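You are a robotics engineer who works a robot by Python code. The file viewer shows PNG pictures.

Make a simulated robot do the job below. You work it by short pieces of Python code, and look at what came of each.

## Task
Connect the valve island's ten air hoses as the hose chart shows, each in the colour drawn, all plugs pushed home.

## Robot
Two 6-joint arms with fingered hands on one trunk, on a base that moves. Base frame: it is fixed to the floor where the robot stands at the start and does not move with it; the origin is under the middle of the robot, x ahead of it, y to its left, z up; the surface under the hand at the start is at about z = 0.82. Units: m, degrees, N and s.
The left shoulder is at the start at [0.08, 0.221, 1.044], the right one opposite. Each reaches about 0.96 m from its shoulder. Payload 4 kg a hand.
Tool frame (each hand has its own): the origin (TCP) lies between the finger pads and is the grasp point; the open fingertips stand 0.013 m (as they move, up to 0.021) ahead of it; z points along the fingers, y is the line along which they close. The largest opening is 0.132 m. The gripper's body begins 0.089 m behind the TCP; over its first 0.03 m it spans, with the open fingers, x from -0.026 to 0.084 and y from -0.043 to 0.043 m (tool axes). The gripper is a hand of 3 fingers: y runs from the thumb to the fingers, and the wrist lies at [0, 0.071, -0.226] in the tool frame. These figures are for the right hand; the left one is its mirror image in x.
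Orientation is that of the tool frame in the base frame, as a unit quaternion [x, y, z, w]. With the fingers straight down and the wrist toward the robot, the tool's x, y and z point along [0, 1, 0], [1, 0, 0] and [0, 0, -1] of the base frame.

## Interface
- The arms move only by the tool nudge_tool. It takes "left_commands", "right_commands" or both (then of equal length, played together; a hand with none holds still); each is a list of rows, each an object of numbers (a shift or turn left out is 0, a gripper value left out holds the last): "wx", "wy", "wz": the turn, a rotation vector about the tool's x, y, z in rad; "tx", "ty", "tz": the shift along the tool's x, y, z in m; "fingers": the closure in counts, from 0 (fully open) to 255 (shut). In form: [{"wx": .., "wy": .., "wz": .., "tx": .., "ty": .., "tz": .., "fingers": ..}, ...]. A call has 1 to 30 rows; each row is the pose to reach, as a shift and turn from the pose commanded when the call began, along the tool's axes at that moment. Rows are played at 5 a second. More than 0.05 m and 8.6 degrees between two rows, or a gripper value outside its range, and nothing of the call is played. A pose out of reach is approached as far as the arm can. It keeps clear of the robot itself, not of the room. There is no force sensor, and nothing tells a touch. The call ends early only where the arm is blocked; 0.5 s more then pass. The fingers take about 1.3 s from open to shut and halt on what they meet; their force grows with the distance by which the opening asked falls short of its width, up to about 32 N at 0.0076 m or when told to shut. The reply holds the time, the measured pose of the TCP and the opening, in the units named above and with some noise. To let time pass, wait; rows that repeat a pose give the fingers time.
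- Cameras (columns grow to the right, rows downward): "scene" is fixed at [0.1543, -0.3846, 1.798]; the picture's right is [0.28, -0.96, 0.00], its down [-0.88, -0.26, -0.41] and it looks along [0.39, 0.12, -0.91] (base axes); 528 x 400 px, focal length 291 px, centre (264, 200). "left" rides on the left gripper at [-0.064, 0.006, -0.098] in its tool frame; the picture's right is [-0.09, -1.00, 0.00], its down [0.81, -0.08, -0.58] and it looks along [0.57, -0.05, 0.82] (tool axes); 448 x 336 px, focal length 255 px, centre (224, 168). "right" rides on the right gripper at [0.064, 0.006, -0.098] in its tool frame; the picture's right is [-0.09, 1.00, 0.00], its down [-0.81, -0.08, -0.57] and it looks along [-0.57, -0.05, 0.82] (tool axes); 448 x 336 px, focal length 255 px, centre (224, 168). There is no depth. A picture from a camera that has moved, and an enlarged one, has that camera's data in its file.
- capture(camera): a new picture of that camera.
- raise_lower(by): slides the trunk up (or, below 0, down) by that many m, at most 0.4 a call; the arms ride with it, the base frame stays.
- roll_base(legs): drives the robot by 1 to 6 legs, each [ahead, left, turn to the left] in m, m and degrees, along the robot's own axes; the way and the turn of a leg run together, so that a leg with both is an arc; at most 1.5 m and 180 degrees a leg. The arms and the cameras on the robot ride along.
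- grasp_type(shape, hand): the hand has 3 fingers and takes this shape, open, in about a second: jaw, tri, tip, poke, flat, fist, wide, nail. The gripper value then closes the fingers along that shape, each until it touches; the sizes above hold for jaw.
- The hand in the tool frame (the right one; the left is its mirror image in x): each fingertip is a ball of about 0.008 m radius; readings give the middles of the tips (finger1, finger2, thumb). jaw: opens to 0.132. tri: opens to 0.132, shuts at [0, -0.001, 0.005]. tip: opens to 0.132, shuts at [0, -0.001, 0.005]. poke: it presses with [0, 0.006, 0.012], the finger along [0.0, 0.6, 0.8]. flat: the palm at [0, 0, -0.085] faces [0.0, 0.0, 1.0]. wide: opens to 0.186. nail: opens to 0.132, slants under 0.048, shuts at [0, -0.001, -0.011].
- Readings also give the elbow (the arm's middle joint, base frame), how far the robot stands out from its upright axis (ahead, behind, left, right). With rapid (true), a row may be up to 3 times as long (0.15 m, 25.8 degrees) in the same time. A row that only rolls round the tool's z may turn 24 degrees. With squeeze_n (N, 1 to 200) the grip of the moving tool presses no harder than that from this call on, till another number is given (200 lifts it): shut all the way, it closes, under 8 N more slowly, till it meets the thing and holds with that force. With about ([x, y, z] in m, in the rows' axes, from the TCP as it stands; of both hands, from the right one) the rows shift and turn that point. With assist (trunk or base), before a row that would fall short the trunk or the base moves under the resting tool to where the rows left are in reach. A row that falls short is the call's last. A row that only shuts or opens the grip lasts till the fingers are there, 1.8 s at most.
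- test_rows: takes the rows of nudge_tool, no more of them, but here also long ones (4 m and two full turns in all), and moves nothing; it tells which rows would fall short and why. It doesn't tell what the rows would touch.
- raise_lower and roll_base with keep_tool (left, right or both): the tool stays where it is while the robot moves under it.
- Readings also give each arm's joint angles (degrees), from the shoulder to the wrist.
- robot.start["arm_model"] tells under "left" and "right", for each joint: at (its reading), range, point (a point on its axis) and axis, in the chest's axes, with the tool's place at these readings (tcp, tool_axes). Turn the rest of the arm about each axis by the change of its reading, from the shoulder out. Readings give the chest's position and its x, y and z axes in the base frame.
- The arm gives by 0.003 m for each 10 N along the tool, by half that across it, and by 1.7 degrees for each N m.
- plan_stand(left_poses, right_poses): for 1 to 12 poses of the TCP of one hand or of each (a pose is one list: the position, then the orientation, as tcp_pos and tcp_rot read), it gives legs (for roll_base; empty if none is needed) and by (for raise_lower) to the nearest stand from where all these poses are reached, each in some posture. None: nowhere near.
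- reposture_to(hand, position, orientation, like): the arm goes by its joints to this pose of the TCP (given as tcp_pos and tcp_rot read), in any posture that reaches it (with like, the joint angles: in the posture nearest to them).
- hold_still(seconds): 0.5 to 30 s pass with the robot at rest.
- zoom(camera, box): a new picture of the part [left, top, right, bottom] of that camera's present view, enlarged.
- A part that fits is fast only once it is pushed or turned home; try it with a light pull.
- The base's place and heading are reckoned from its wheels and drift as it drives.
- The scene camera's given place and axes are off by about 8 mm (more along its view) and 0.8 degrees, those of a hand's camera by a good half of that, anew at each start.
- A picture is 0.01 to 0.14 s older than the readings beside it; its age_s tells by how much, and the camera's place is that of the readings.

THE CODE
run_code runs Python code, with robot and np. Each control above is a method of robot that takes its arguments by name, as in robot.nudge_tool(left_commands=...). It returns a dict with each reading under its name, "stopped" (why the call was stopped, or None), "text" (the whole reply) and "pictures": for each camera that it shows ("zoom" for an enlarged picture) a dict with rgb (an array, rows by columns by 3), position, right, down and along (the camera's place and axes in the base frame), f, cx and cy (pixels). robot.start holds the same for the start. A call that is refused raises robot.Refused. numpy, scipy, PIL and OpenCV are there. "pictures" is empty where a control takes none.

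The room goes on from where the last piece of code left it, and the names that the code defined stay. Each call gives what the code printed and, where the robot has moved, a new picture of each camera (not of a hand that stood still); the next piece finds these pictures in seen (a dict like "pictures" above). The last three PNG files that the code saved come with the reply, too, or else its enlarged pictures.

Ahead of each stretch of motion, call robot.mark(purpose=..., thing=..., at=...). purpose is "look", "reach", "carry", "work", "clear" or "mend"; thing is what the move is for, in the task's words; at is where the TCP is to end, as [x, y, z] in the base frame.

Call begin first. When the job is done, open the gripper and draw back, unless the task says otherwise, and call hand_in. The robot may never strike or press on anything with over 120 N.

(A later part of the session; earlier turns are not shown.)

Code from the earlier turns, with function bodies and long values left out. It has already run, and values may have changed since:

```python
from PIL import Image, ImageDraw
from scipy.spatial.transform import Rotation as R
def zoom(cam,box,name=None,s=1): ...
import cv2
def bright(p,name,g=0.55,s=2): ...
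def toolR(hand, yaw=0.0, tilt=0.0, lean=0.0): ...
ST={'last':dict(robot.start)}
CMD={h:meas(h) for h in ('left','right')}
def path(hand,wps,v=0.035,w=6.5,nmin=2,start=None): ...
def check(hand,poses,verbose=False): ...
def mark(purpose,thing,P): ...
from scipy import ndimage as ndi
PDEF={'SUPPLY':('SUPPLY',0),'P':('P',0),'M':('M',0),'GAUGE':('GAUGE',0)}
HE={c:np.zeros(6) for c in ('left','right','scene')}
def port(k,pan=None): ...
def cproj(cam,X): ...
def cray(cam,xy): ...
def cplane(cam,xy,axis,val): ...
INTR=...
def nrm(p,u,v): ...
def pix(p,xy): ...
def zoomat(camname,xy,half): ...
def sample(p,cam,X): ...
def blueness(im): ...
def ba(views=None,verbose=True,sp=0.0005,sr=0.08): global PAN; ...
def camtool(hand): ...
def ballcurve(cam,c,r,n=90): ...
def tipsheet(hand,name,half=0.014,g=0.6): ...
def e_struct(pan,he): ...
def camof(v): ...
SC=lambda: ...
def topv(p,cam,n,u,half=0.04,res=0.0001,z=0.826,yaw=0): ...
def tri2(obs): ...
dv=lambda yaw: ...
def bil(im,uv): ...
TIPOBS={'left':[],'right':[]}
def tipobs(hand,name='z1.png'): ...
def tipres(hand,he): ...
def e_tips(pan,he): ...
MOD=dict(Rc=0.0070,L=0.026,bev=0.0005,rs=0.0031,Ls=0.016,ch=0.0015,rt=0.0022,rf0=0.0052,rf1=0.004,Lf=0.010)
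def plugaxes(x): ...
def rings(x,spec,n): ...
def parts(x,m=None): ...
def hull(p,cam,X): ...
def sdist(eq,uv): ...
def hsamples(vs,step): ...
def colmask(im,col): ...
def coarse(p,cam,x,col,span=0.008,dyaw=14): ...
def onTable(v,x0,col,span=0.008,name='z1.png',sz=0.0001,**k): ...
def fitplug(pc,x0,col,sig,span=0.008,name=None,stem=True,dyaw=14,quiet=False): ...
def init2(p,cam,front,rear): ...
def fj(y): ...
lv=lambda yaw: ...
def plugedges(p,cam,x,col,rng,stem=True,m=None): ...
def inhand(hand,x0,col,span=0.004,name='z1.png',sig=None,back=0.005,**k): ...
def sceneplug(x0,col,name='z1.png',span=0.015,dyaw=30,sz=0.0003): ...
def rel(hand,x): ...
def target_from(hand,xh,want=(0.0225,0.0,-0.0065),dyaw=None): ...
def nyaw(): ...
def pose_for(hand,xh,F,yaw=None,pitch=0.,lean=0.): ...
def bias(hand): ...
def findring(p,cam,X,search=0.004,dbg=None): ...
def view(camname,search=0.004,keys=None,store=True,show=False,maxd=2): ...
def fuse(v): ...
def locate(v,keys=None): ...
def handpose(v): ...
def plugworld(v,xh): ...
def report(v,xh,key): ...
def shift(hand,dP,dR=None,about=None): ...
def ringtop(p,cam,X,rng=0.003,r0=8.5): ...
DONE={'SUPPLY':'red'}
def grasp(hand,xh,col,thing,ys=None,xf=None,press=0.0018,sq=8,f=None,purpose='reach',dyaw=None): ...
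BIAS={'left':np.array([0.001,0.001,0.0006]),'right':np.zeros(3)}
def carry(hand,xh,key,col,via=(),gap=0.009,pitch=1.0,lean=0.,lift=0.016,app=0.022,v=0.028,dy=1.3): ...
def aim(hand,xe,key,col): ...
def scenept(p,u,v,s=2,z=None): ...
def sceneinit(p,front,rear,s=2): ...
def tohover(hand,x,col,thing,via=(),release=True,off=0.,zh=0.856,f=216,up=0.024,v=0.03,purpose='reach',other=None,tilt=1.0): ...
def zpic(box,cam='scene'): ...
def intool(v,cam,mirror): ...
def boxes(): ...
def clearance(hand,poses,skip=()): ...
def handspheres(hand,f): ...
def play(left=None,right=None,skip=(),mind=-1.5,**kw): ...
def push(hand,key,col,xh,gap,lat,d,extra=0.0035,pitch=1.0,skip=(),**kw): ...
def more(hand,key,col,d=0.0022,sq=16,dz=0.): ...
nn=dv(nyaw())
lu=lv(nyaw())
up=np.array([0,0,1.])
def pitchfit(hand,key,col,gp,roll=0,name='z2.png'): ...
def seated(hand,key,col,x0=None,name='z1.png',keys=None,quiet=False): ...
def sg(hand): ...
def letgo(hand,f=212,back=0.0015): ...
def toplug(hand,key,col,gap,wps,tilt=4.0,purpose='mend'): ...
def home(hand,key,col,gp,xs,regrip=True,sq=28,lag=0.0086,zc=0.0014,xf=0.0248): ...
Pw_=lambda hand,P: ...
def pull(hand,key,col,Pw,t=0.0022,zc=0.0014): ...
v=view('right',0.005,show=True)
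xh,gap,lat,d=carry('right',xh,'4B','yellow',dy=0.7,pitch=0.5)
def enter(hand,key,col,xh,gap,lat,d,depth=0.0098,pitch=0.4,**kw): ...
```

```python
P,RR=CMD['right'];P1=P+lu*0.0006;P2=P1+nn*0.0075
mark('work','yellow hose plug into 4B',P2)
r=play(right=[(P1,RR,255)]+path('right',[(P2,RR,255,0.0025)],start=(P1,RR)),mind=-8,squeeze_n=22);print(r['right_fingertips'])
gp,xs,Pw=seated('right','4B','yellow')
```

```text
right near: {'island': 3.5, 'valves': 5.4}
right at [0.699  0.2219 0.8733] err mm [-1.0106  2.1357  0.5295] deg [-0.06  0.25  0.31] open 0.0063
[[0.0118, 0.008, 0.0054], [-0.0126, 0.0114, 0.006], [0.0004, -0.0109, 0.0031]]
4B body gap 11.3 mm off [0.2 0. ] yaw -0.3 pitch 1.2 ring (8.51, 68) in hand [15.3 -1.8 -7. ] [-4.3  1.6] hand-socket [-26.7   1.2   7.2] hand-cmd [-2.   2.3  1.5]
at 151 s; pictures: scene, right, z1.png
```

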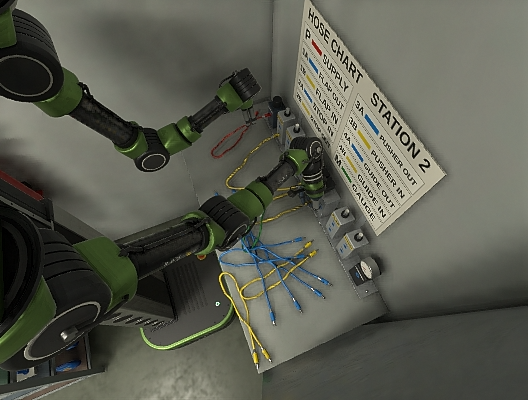

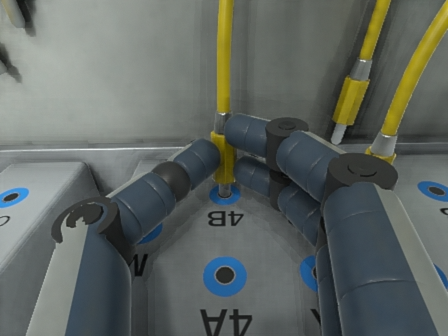

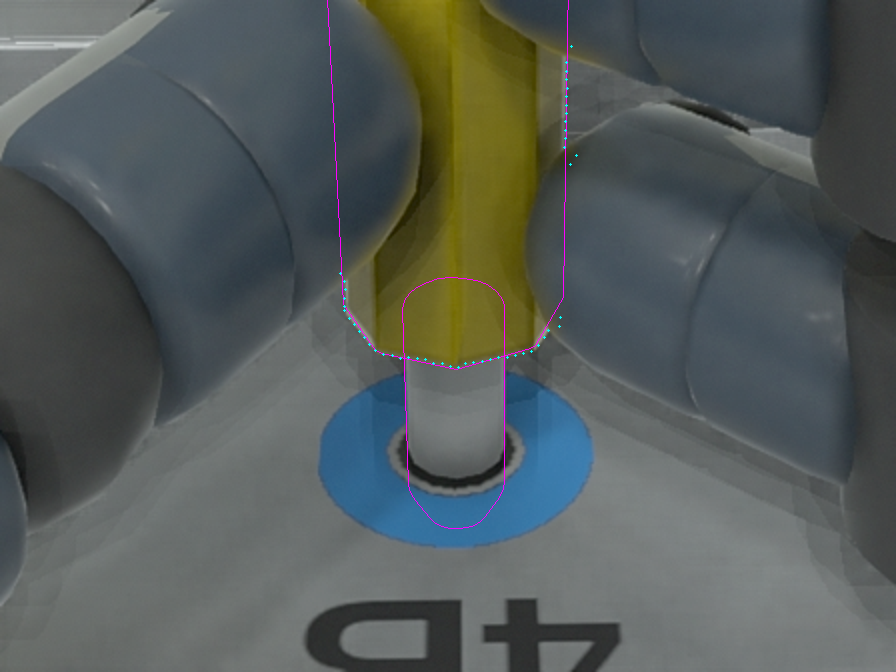

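```python
P,RR=CMD['right'];P2=P-nn*0.0065-up*0.0008
mark('mend','yellow hose plug in 4B',P2)
r=play(right=path('right',[(P2,RR,255,0.003)]),mind=-8,squeeze_n=8);print(r['right_fingertips'])
gp,xs,Pw=seated('right','4B','yellow')
v=view('right',0.003,store=False,keys=['3A','4A','M','1B','FLAP OUT']);cam=locate(v);z=zoomat('right',cproj(cam,port('4B')-nn*0.024),0.17)
x=fitplug([(z,cam)],np.r_[port('4B')-nn*gp,nyaw(),0,-20],'yellow',[0.003,0.001,0.001,5,5,600],0,'z2.png',stem=False);print((x[:3]-port('4B'))*1e3)
z=zoomat('scene',cproj(SC(),port('4B')-[0.02,0,0]),0.01);bright(z,'z3.png',0.7)
```

```text
right near: {'island': 4.6, 'valves': 6.4}
right at [0.697  0.2205 0.8739] err mm [3.4974 0.7035 1.9295] deg [-0.11 -0.16  0.16] open 0.0056
[[0.0125, 0.007, 0.0044], [-0.0125, 0.0104, 0.0053], [0.0004, -0.0109, 0.0031]]
4B body gap 11.6 mm off [0.1 0. ] yaw 0.7 pitch 1.1 ring (8.505, 68) in hand [16.3 -1.9 -7.7] [-3.2  1.1] hand-socket [-28.    1.1   7.7] hand-cmd [3.2 2.1 2.9]
plug [0.7139 0.2208 0.8668] yaw -0.7 pitch 7.2 roll 20 n [63, 0, 10] med res 0.52 score None
[-10.8015   0.06    -0.2587]
at 152 s; pictures: scene, z1.png, z2.png, z3.png
```

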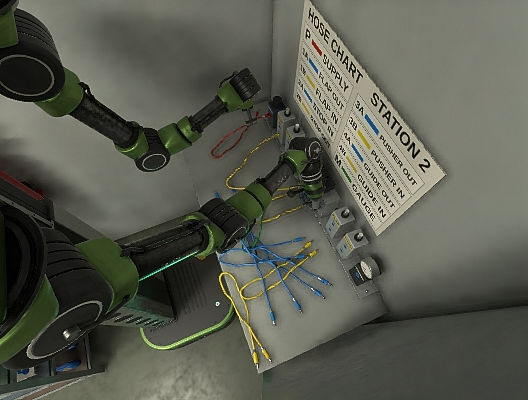

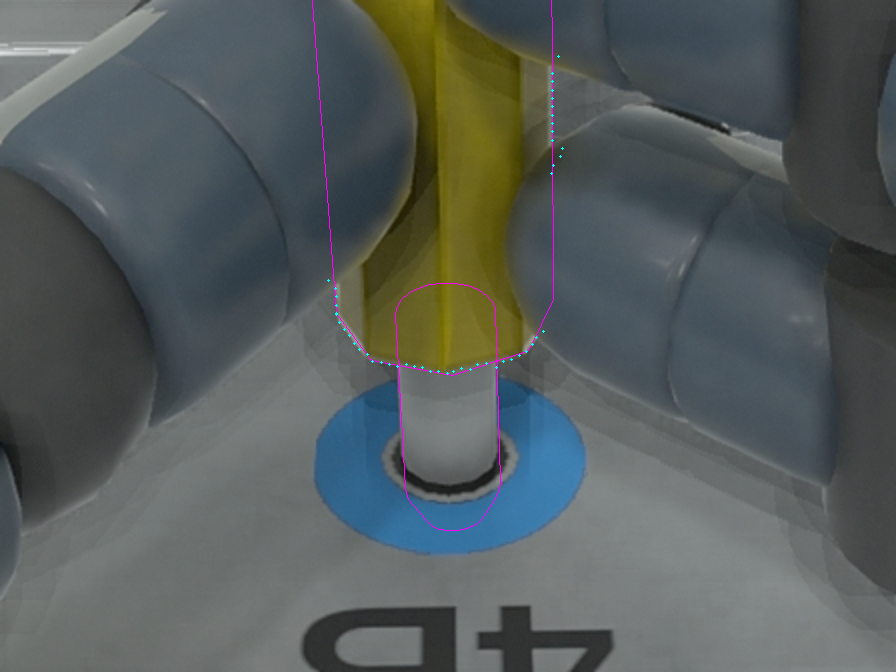

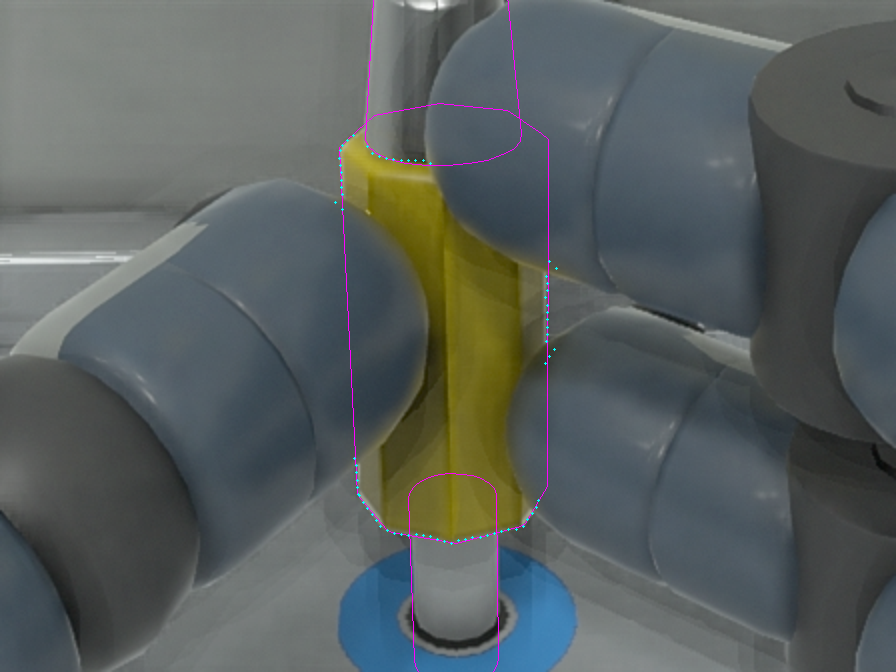

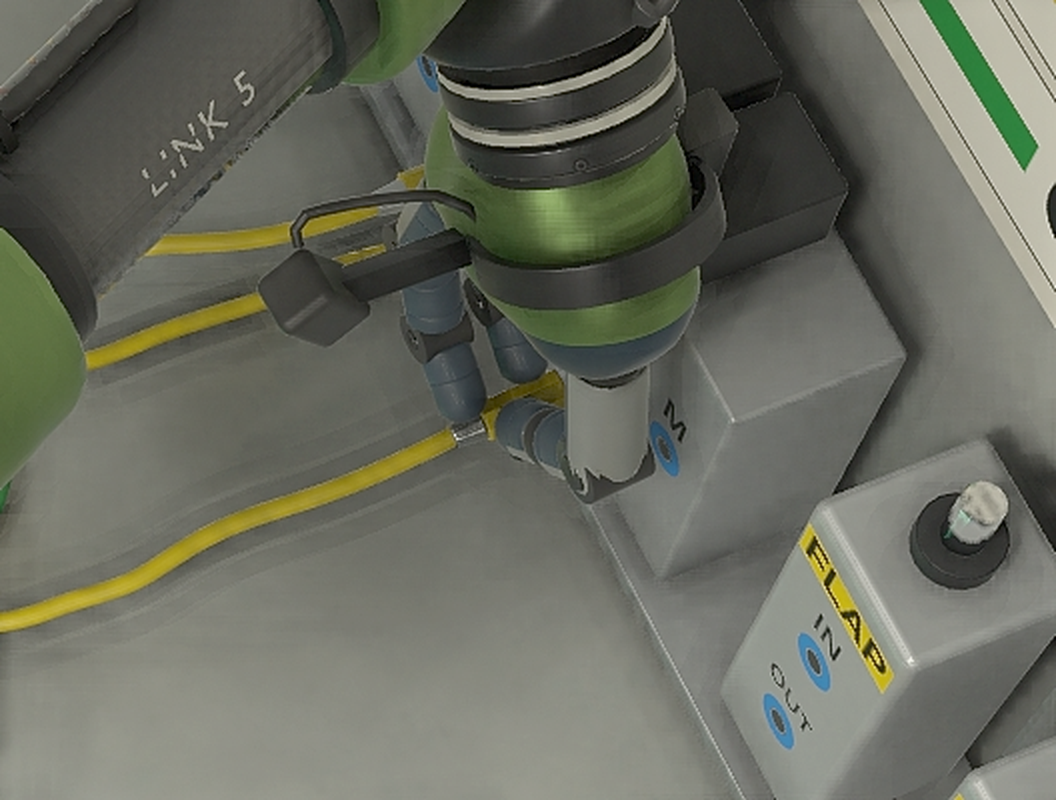

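```python
def twozoom(hand,cam,F,d):
    return [(zoomat(hand,cproj(cam,F+d*a+[0,0,0.002]),0.11),cam) for a in (0.002,-0.019)]
def seated(hand,key,col,x0=None,name='z1.png',keys=None,p0=1.0):
    v=view(hand,0.003,store=False,keys=[k for k in (keys or PDEF) if k!=key and k not in DONE],maxd=0.22);fuse(v);cam=locate(v);S=port(key)
    z=zoomat(hand,cproj(cam,S),0.1);o=ringtop(z,cam,S)
    if o and o[3]>30: v['obs'][key]=o[0];v['size'][key]=(o[2]*1e-3/np.linalg.norm(o[1]-cam[0]),60);cam=locate(v);S=cplane(cam,o[0],0,S[0])
    nn=dv(nyaw());P,RR=handpose(v)
    z=zoomat(hand,cproj(cam,S-nn*0.02+[0,0,0.003]),0.21)
    gs=np.arange(-0.003,0.05,0.0001);cm=colmask(bil(z['rgb'],pix(z,cproj(cam,S-gs[:,None]*nn+[0,0,0.0063]))[None])[0],col)
    ok=np.nonzero(np.convolve(cm>0.4,np.ones(30),'valid')>=30)[0]
    g0=gs[ok[0]] if x0 is None and len(ok) else (x0 or 0.0)
    pc=twozoom(hand,cam,S-nn*g0,nn);best=None
    for pp in ((p0,) if g0<0.004 else (p0,p0+3.5)):
        x=fitplug(pc,np.r_[S-nn*g0-[0,0,max(g0,0)*np.radians(pp)*0.7],nyaw(),pp,0],col,[0.003,0.0004,0.0003,2.5,4,600],0,None,stem=False,quiet=True)
        n=sum(len(e) for E,_ in ST['Es'] for k,e in E.items() if k=='fer')
        if best is None or n>best[0]: best=(n,x)
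    x=best[1];x=fitplug(pc,np.r_[S-nn*((S-x[:3])@nn)-[0,0,max(g0,0)*np.radians(x[4])*0.7],nyaw(),x[4:]],col,[0.003,0.0004,0.0003,2.5,4,600],0,name,stem=False,quiet=True)
    H=toolR(hand)@RR.T;xh=H@(x[:3]-P);dd=H@plugaxes(x)[:,0];xh=np.r_[xh,np.degrees(np.arctan2(dd[1],dd[0])),np.degrees(np.arcsin(dd[2])),x[5]]
    print(key,'body gap %.1f mm'%((S-x[:3])@nn*1e3),'off',((x[:3]-S)[1:]*1e3).round(1),'yaw %.1f pitch %.1f'%(x[3]-nyaw(),x[4]),'nfer',best[0],'ring',o and o[2:],'| in hand',(xh[:3]*1e3).round(1),xh[3:5].round(1),'hand-socket',((P-S)*1e3).round(1),'hand-cmd',((P-CMD[hand][0])*1e3).round(1))
    ST['seat']=x
    return (S-x[:3])@nn,xh,P
gp,xs,Pw=seated('right','4B','yellow',name='z2.png')
x=ST['seat'];S=port('4B');print(x)
```

```text
4B body gap 10.0 mm off [ 0.1 -1. ] yaw 0.4 pitch 8.9 nfer 9 ring (8.504, 68) | in hand [17.9 -2.  -8.7] [-3.6  8.9] hand-socket [-28.    1.1   7.7] hand-cmd [3.2 2.1 2.9]
[ 0.7146  0.2209  0.8661 -0.3887  8.9463 21.1175]
at 152 s; pictures: z2.png
```

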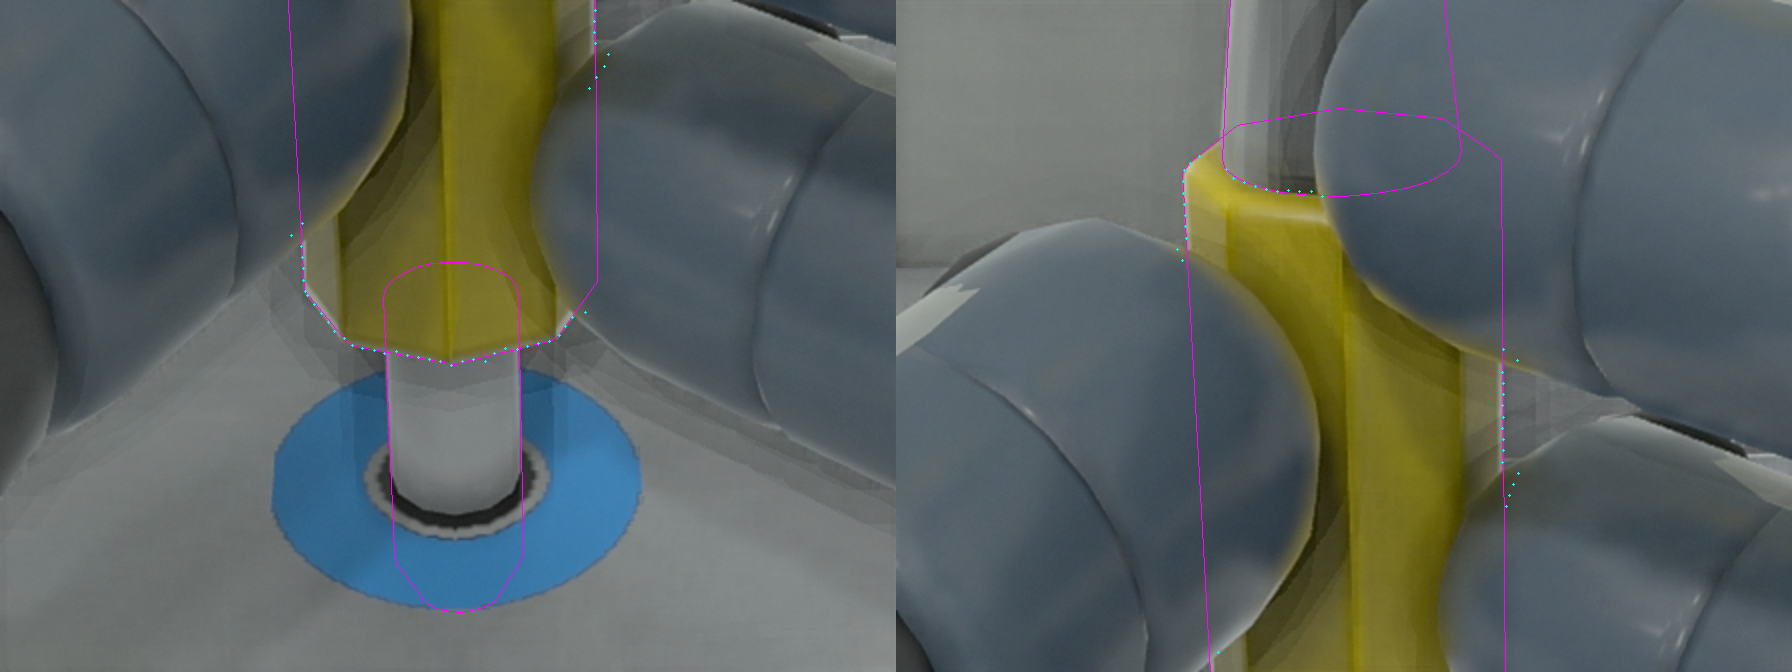

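```python
pit=7.0;A_=plugaxes([0,0,0,nyaw(),pit,0])[:,0];F=S-nn*0.010-up*0.001
Rn=toolR('right',nyaw()+3,6.5);Hn=Rn@toolR('right').T
Pn=F-A_*0.0248-Hn@np.array([0,-0.0008,-0.004])-np.array([0.003,0.002,0.0015])
P,RR=CMD['right'];Po=P+nn*0.001
mark('mend','yellow hose plug in 4B',Pn)
r=play(right=[(Po,RR,215),(Po,RR,215)]+[(a,b,215) for a,b,c in path('right',[(Pn,Rn,215,0.006)],start=(Po,RR))],mind=-3);print(r['right_fingertips'])
gp,xs,Pw=seated('right','4B','yellow',p0=4)
```

```text
right near: {'island': 9.0, 'valves': 7.3}
right at [0.6885 0.2198 0.8658] err mm [ 1.9095 -0.1746  0.2495] deg [0.11 0.14 0.04] open 0.0199
[[0.0118, 0.018, 0.0046], [-0.0117, 0.0189, 0.0056], [-0.0005, -0.0188, 0.0039]]
4B body gap 10.1 mm off [ 0.2 -0.8] yaw -0.2 pitch 6.1 nfer 28 ring (8.506, 68) | in hand [25.7 -1.7 -3.1] [-3.  -0.1] hand-socket [-36.    1.   -0.6] hand-cmd [2.1 1.7 1. ]
at 154 s; pictures: scene, right, z1.png
```

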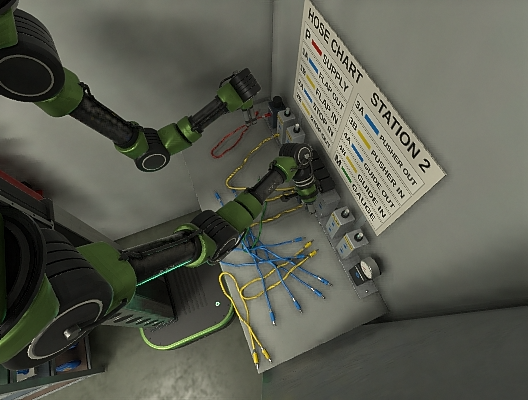

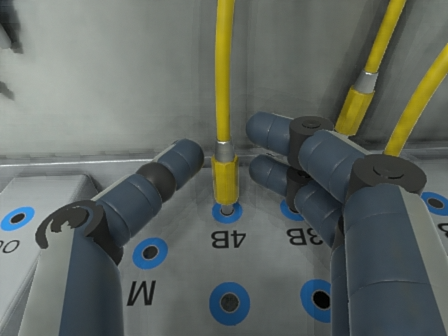

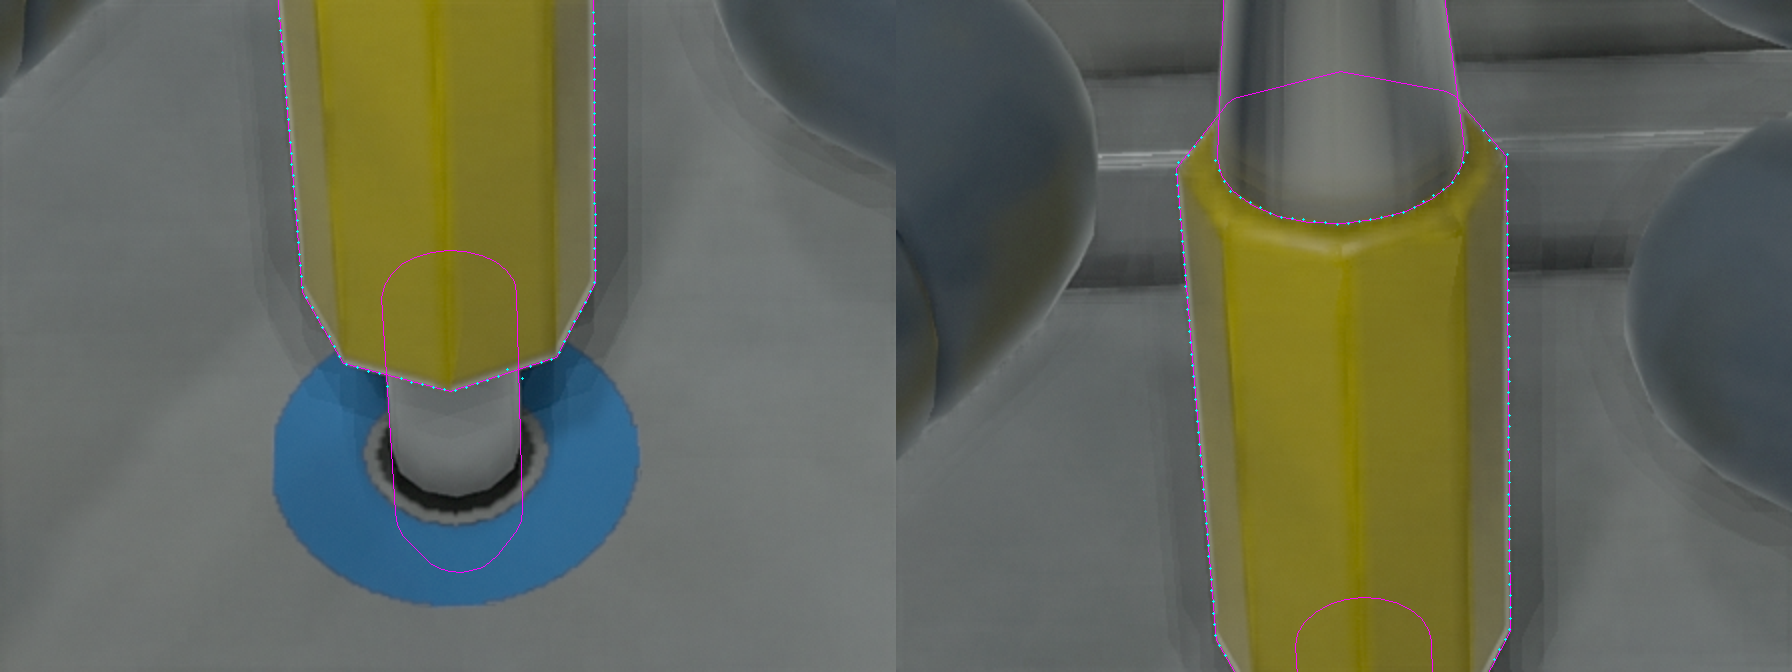

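```python
def squareup(hand,key,P,RR,x,Pw,pitch=0.3):
    """turn the hand about the socket's mouth so that the plug comes onto the socket's axis"""
    nn=dv(nyaw());piv=port(key)+nn*0.003-(Pw-CMD[hand][0])
    want=plugaxes([0,0,0,nyaw(),pitch,0])[:,0];dR=R.from_rotvec(np.cross(plugaxes(x)[:,0],want)).as_matrix()
    return piv+dR@(P-piv),dR@RR
hand='right';P,RR=CMD[hand];x=ST['seat'];Hh=RR@toolR(hand).T
th=xs[:3]-plugaxes(xs)[:,0]*0.0248;P=P+Hh@(th-np.array([0,-0.0008,-0.0038]))
P1,R1=squareup(hand,'4B',P,RR,x,Pw);P2=P1+nn*0.004+up*0.0004
mark('work','yellow hose plug into 4B',P2)
r=play(right=[(P,RR,215),(P,RR,255),(P,RR,255)]+[(a,b,255) for a,b,c in path(hand,[(P1,R1,255,0.0018),(P2,R1,255,0.002)],start=(P,RR),w=2.5)],squeeze_n=26,mind=-6);print(r['right_fingertips'])
gp,xs,Pw=seated('right','4B','yellow')
```

```text
right near: {'island': 12.4, 'valves': 7.9}
right at [0.6915 0.2216 0.8697] err mm [-0.1182  1.3912 -0.9934] deg [-0.18  0.15 -0.31] open 0.0074
[[0.0114, 0.0098, 0.0052], [-0.0119, 0.0108, 0.0065], [0.0001, -0.0116, 0.0036]]
4B body gap 6.7 mm off [0.6 0.2] yaw -2.4 pitch 0.1 nfer 23 ring (8.509, 68) | in hand [26.5 -1.6 -3.8] [-5.1 -0.4] hand-socket [-33.2   1.3   3.7] hand-cmd [-0.2  1.8  0.2]
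at 156 s; pictures: scene, right, z1.png
```

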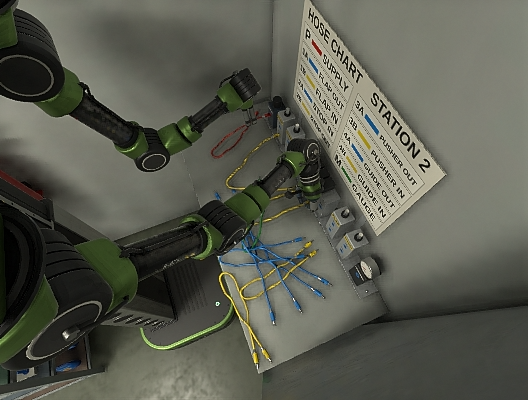

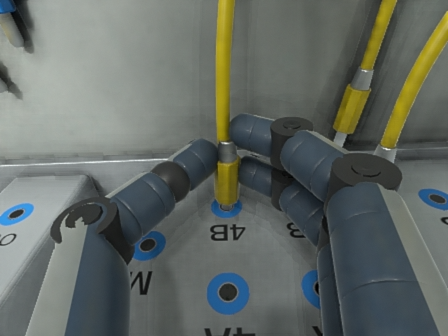

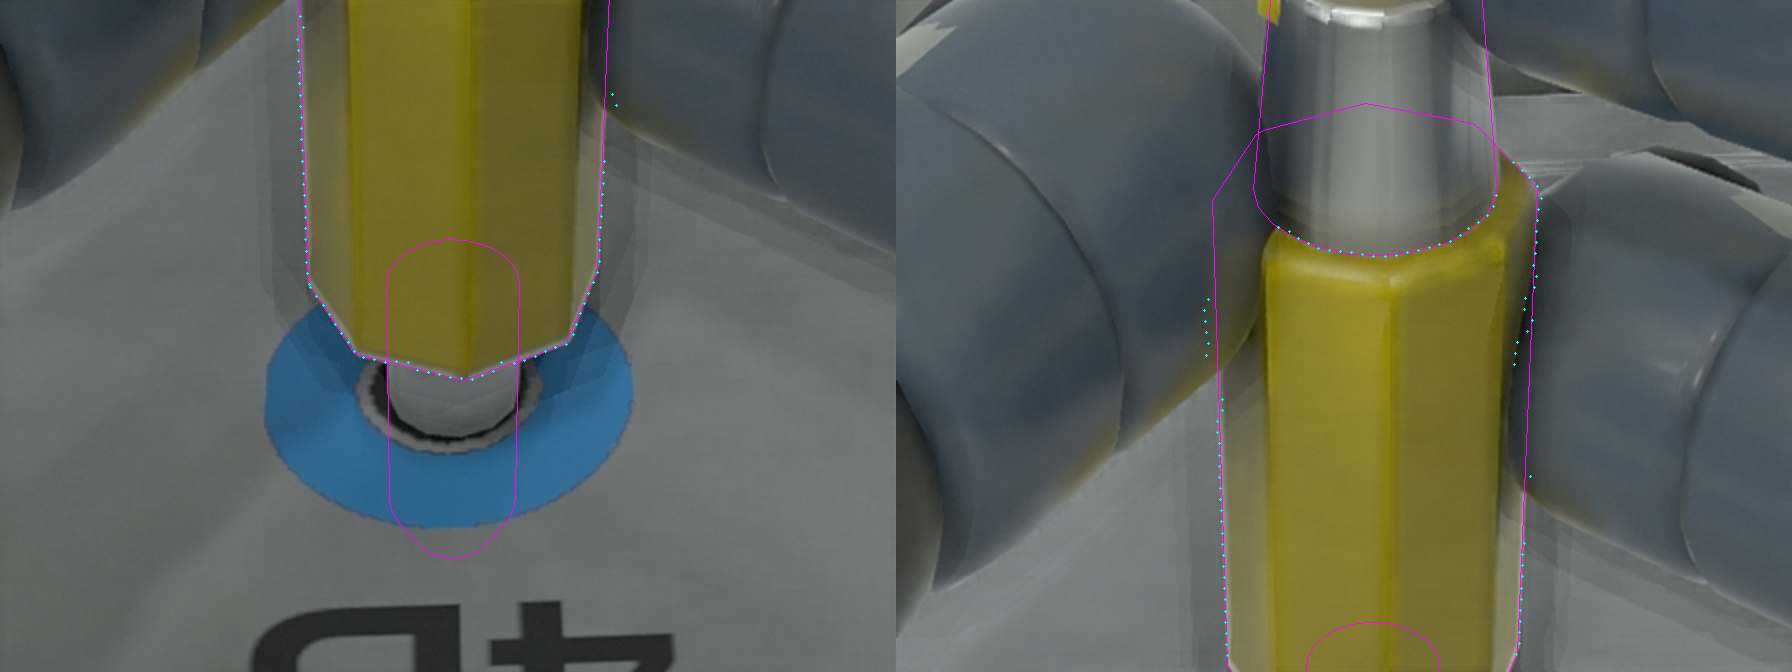

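```python
def press(hand,key,col,gp,xs,Pw,lag=0.0085,zc=0.0014,**kw):
    nn=dv(nyaw());P,RR=CMD[hand];cur=(P+BIAS[hand]-Pw)@nn
    P1,R1=squareup(hand,key,P,RR,ST['seat'],Pw)
    dz=zc*max(0,1-cur/lag);P2=P1+nn*(gp+0.0005+lag-cur)+[0,0,dz];Pm=P1+nn*max(0.001,min(0.006-cur,gp+lag-cur-0.001))+[0,0,dz*0.8]
    mark('work',col+' hose plug into '+key,P2-nn*lag)
    r=play(**{hand:[(P1,R1,255)]+path(hand,[(Pm,R1,255,0.0028),(P2,R1,255,0.0024)],start=(P1,R1))},mind=-14,skip=['plug '+key],**kw);print(r[hand+'_fingertips'])
    return seated(hand,key,col)
gp,xs,Pw=press('right','4B','yellow',gp,xs,Pw,lag=0.005,zc=0.001)
```

```text
right near: {'island': 4.3, 'valves': 5.1}
right at [0.6993 0.2192 0.8688] err mm [-2.2914  0.579  -2.343 ] deg [-0.09  0.63 -0.07] open 0.0073
[[0.0114, 0.0098, 0.0052], [-0.0119, 0.0108, 0.0065], [0.0001, -0.0116, 0.0036]]
4B body gap -0.6 mm off [-0.1  0.1] yaw 0.9 pitch 0.5 nfer 23 ring (8.469, 68) | in hand [25.8 -1.3 -3. ] [-4.6  0.3] hand-socket [-25.2  -1.    3. ] hand-cmd [-2.1  1.3 -1. ]
at 158 s; pictures: scene, right, z1.png
```

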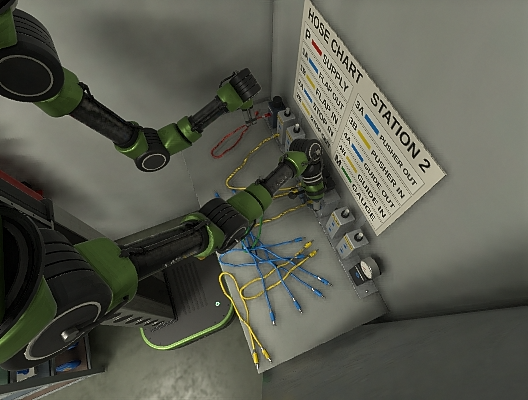

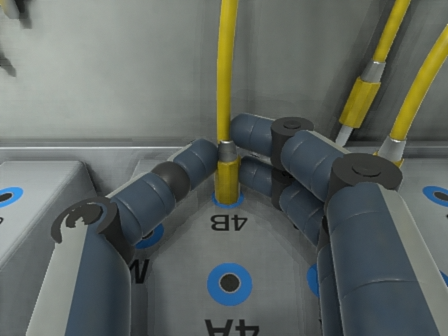

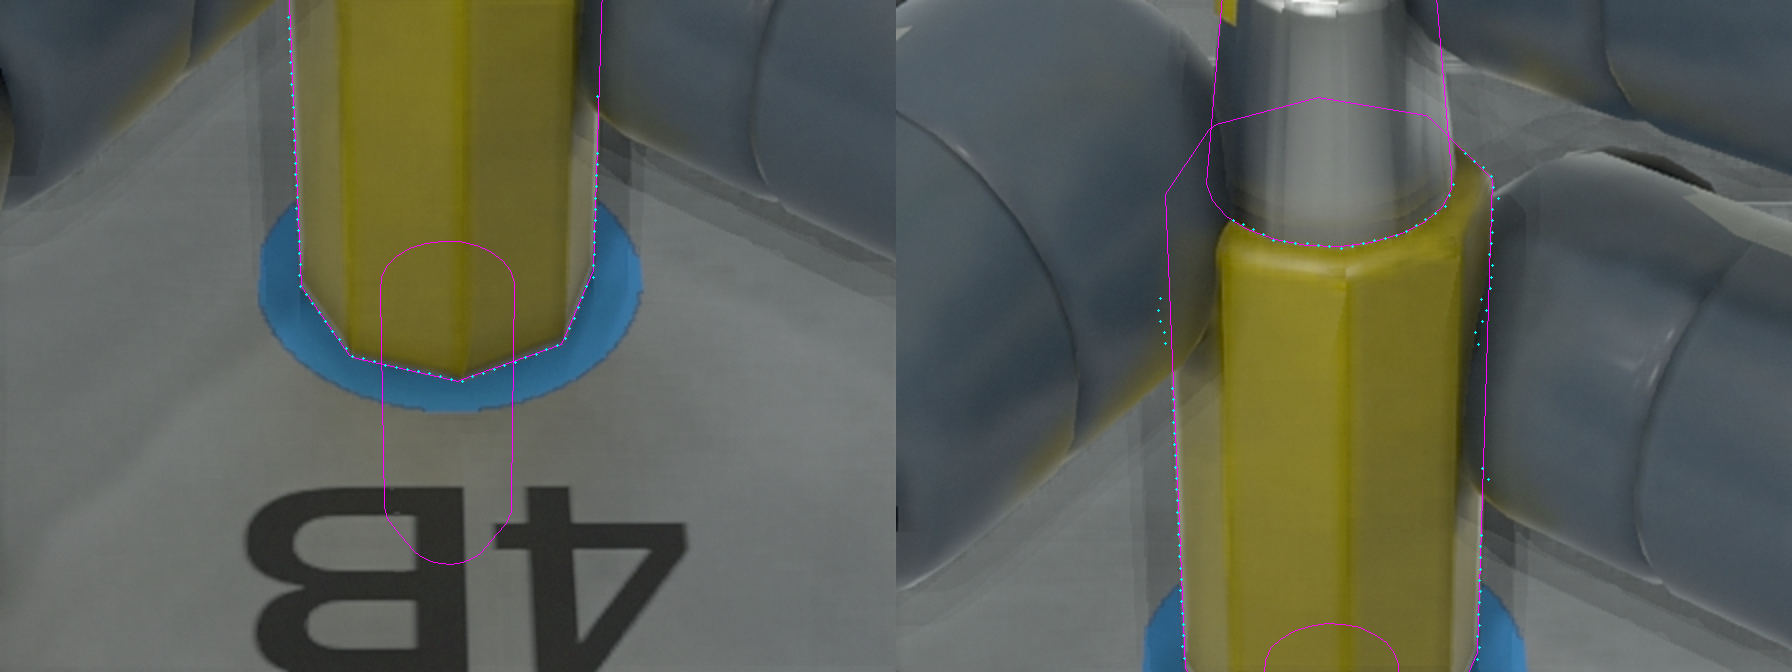

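```python
gp,xs,Pw=pull('right','4B','yellow',Pw,zc=0.001)
DONE['4B']='yellow'
z=zoom('scene',(200,150,310,240),'z3.png',2)
```

```text
right near: {'island': 5.5, 'valves': 6.2}
right at [0.698  0.2186 0.869 ] err mm [ 3.7924 -0.0717 -1.143 ] deg [-0.18  0.07 -0.18] open 0.0073
4B body gap -0.7 mm off [-0.   0.1] yaw 0.4 pitch -0.6 nfer 24 ring (8.476, 68) | in hand [26.7 -1.6 -3.7] [-5.  -1.4] hand-socket [-26.1  -0.6   3.5] hand-cmd [4.3 1.5 0.5]
at 159 s; pictures: scene, z2.png, z3.png
```

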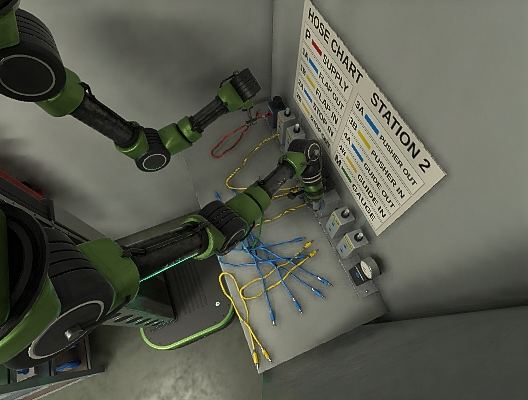

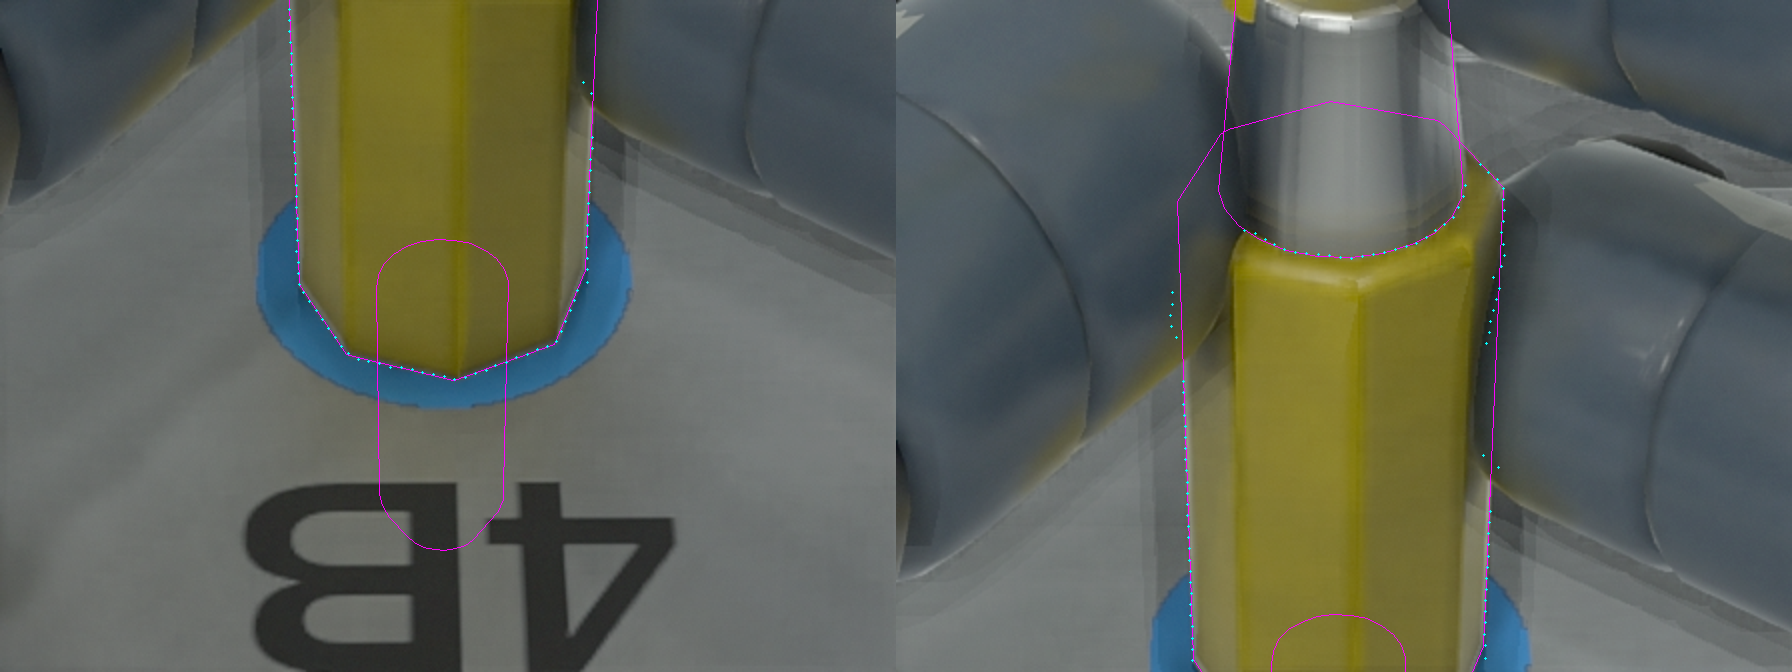

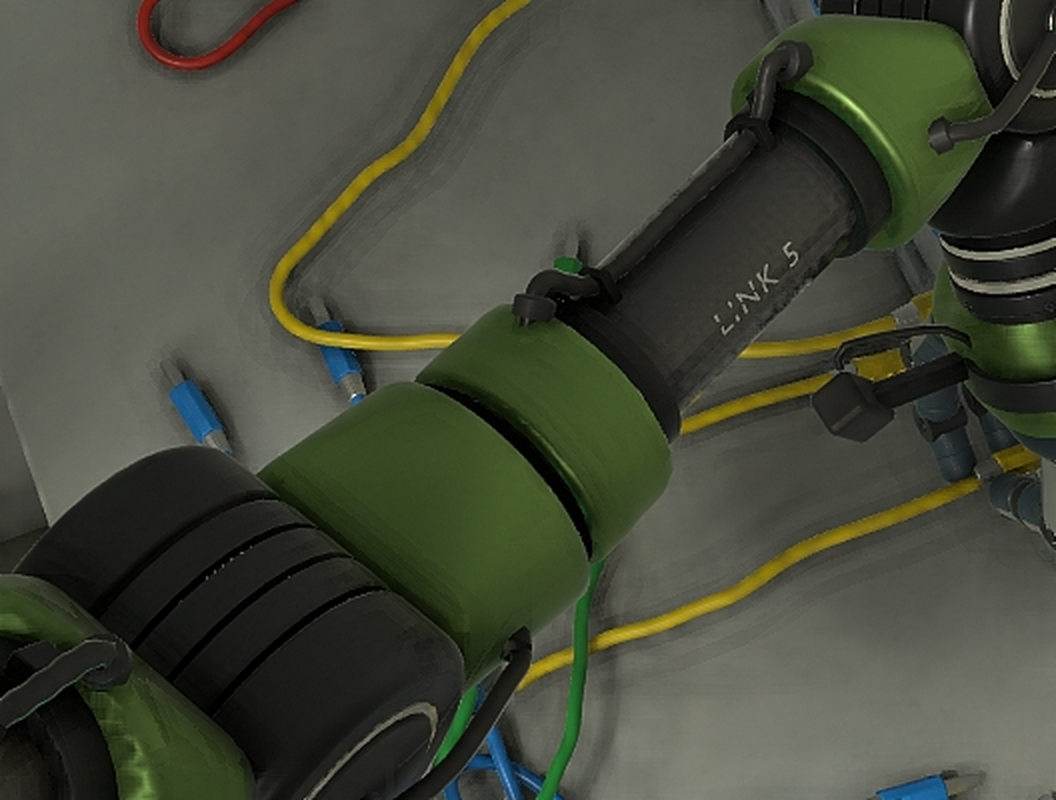

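```python
w=letgo('right')
hv=np.array([0.592,0.325,0.905]);Rh=toolR('right',57,1.5)
pl=path('right',w+[(np.array([0.655,0.245,0.915]),toolR('right',18,3),212),(hv,Rh,212)]);print(check('right',pl))
mark('reach','green hose plug',hv)
r=play(right=pl)
v=view('right',0.004,show=True);fuse(v)
zoom('right',(0,0,448,336),'z1.png',2.5);z=zoom('scene',(200,150,330,290),'z2.png',2)
```

```text
right near: {'island': 10.1, 'valves': 6.3, 'plug 4B': 1.5}
right at [0.6964 0.2182 0.8696] err mm [ 0.6343 -0.5108 -0.543 ] deg [-0.08  0.12 -0.03] open 0.0238
10.881789689983847
right near: {'island': 10.5, 'valves': 11.0, 'plug 4B': 1.5}
right at [0.5933 0.3267 0.9046] err mm [ 1.3335  1.7123 -0.4   ] deg [-0.24  0.08 -0.16] open 0.0215
right {'P': [0.5, -0.9, 8.543, 117], 'GUIDE OUT': [1.6, -0.98, 8.542, 117], '2A': [-0.01, -0.97, 8.564, 85]}
at 163 s; pictures: scene, right, z1.png, z2.png
```

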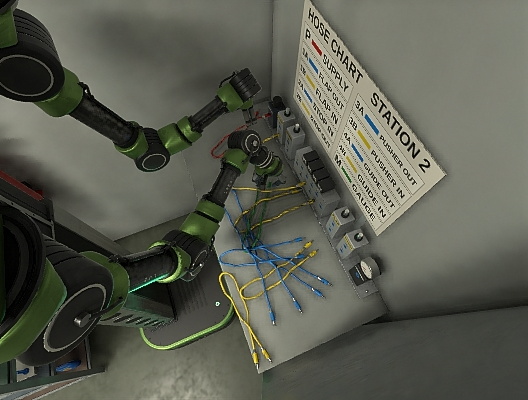

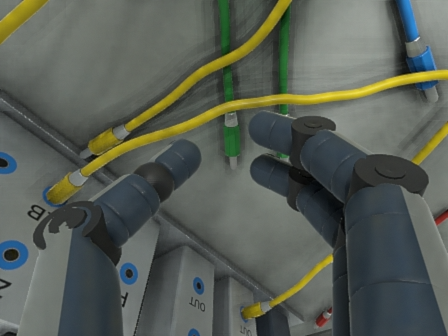

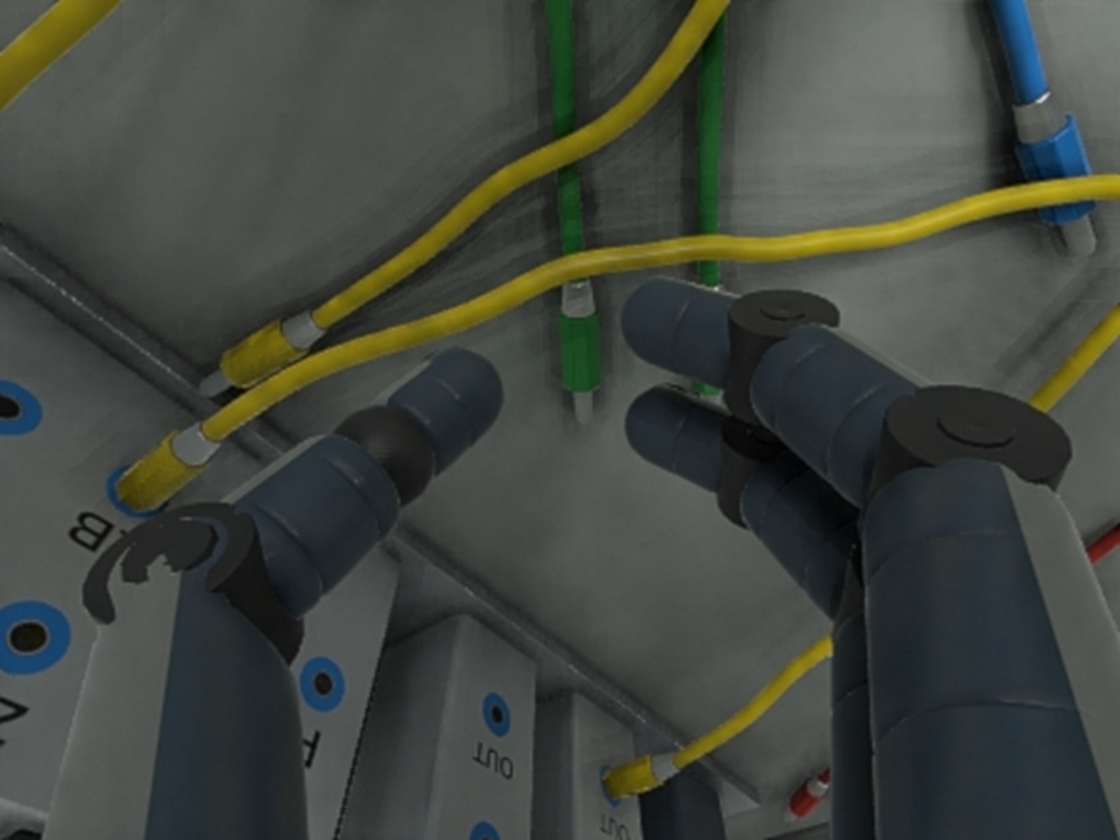

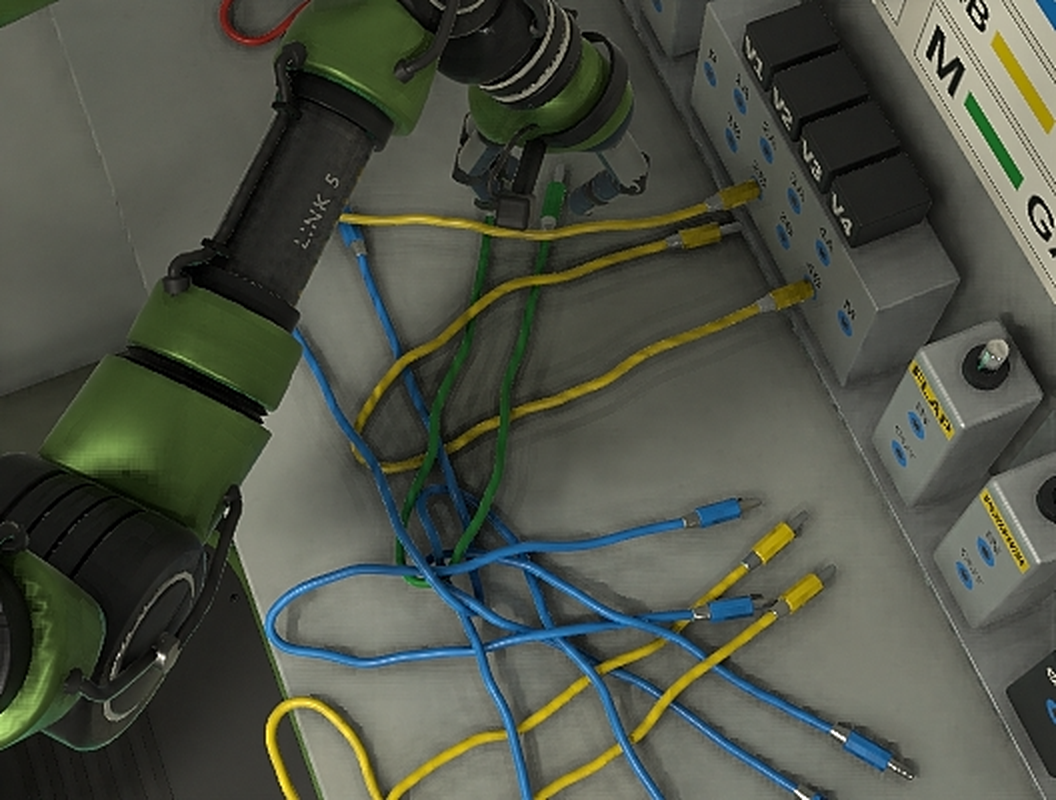

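```python
def mosaic(camname,box,k=3):
    """sharp picture of a box, stitched from enlarged tiles"""
    f,cx,cy,w,h=INTR[camname];x0,y0,x1,y1=box;Wd,Hd=int((x1-x0)*k),int((y1-y0)*k);out=np.zeros((Hd,Wd,3),np.uint8)
    P=dict(f=f*k,cx=(cx-x0)*k,cy=(cy-y0)*k);tw,th=w//k,h//k
    for ty in np.arange(y0,y1,th-2):
        for tx in np.arange(x0,x1,tw-2):
            a,b=int(min(tx,w-tw)),int(min(ty,h-th));z=robot.zoom(camera=camname,box=[a,b,a+tw,b+th])['pictures']['zoom']
            gx,gy=np.meshgrid(np.arange(Wd)+.5,np.arange(Hd)+.5);uv=np.stack([(gx-P['cx'])/P['f']*z['f']+z['cx'],(gy-P['cy'])/P['f']*z['f']+z['cy']],-1)
            ok=(uv[...,0]>0)&(uv[...,0]<w)&(uv[...,1]>0)&(uv[...,1]<h);out[ok]=bil(z['rgb'],uv)[ok]
    P['rgb']=out;return P
def hull3(views,col,n=(0.36,0.73),u=(0.1,0.5),zs=np.arange(0.822,0.935,0.001),res=0.001):
    a,b=np.meshgrid(np.arange(u[1],u[0],-res),np.arange(n[1],n[0],-res));best=np.zeros(a.shape);hz=np.zeros(a.shape)
    Ds=[]
    for p,cam in views:
        m=(colmask(p['rgb'],col)>0.5).astype(np.uint8);Ds.append(cv2.distanceTransform(m,cv2.DIST_L2,5).astype(np.float32))
    for z in zs:
        X=np.stack([b,a,np.full(a.shape,z)],-1);s=None
        for (p,cam),D in zip(views,Ds):
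            uv=(pix(p,cproj(cam,X))-0.5).astype(np.float32);dep=(X-cam[0])@cam[1][:,2]
            t=cv2.remap(D,uv[...,0],uv[...,1],cv2.INTER_LINEAR)*dep/p['f'];s=t if s is None else np.minimum(s,t)
        m=s>best;best[m]=s[m];hz[m]=z
    return best,hz,a,b
cam=locate(v);pr_=mosaic('right',(0,0,448,200),2);ps_=mosaic('scene',(215,165,320,260),5)
import matplotlib;matplotlib.use('Agg');import matplotlib.pyplot as plt
fig,ax=plt.subplots(1,2,figsize=(16,8))
for A_,col in zip(ax,('yellow','green')):
    best,hz,a,b=hull3([(pr_,cam),(ps_,SC())],col,u=(0.2,0.45),n=(0.45,0.73),zs=np.arange(0.82,0.875,0.001))
    m=best>0.0019;sc=A_.scatter(-a[m],b[m],c=(hz[m]-0.822)*1e3,s=6,cmap='turbo',vmin=0,vmax=48);A_.set_aspect('equal');A_.grid();A_.set_xlim(-0.45,-0.2);A_.set_ylim(0.45,0.73)
plt.colorbar(sc);plt.tight_layout();plt.savefig('z1.png',dpi=75);plt.close()
```

```text
Traceback (most recent call last):
  File "code86", line 25, in <module>
    import matplotlib;matplotlib.use('Agg');import matplotlib.pyplot as plt
    ^^^^^^^^^^^^^^^^^
ModuleNotFoundError: No module named 'matplotlib'
at 163 s; pictures: 594_zoom.png, 595_zoom.png, 596_zoom.png
```

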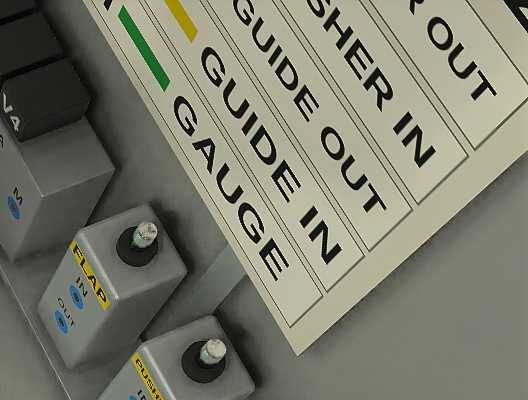

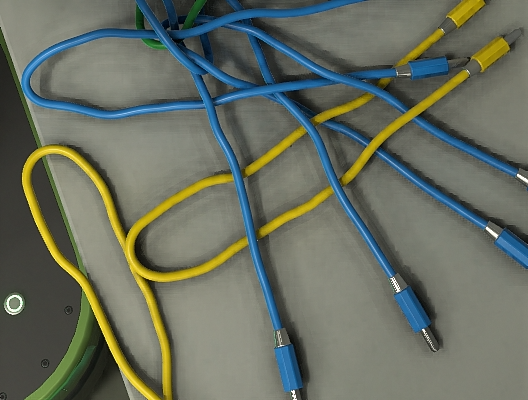

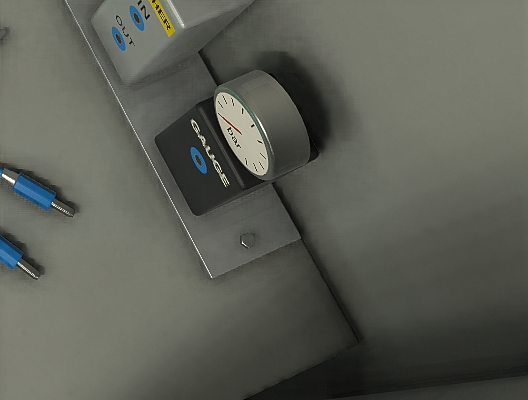

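```python
def hmap(views,cols,n,u,zs,name='z1.png',s=4,thr=0.0019):
    ims=[]
    for col in cols:
        best,hz,a,b=hull3(views,col,n=n,u=u,zs=zs);m=best>thr
        im=cv2.applyColorMap(np.clip((hz-0.822)/0.05*255,0,255).astype(np.uint8),cv2.COLORMAP_TURBO)[...,::-1].copy();im[~m]=255
        I=Image.fromarray(im).resize((im.shape[1]*s,im.shape[0]*s),Image.NEAREST);d=ImageDraw.Draw(I)
        for x in np.arange(np.ceil(u[0]/.05)*.05,u[1],.05): d.line([((u[1]-x)*1e3*s,0),((u[1]-x)*1e3*s,I.height)],fill=(200,200,200));d.text(((u[1]-x)*1e3*s+2,2),'%.2f'%x,fill=0)
        for y in np.arange(np.ceil(n[0]/.05)*.05,n[1],.05): d.line([(0,(n[1]-y)*1e3*s),(I.width,(n[1]-y)*1e3*s)],fill=(200,200,200));d.text((2,(n[1]-y)*1e3*s+2),'%.2f'%y,fill=0)
        mx=(ndi.maximum_filter(best,15)==best)&m
        for i,j in zip(*np.nonzero(mx)): d.text((j*s+8,i*s),'%.0f'%((hz[i,j]-0.822)*1e3),fill=0)
        ims.append(np.array(I))
    Image.fromarray(np.hstack(ims)).save(name)
hmap([(pr_,cam),(ps_,SC())],('yellow','green'),(0.45,0.73),(0.23,0.42),np.arange(0.82,0.875,0.001))
```

```text
at 163 s; pictures: z1.png
```

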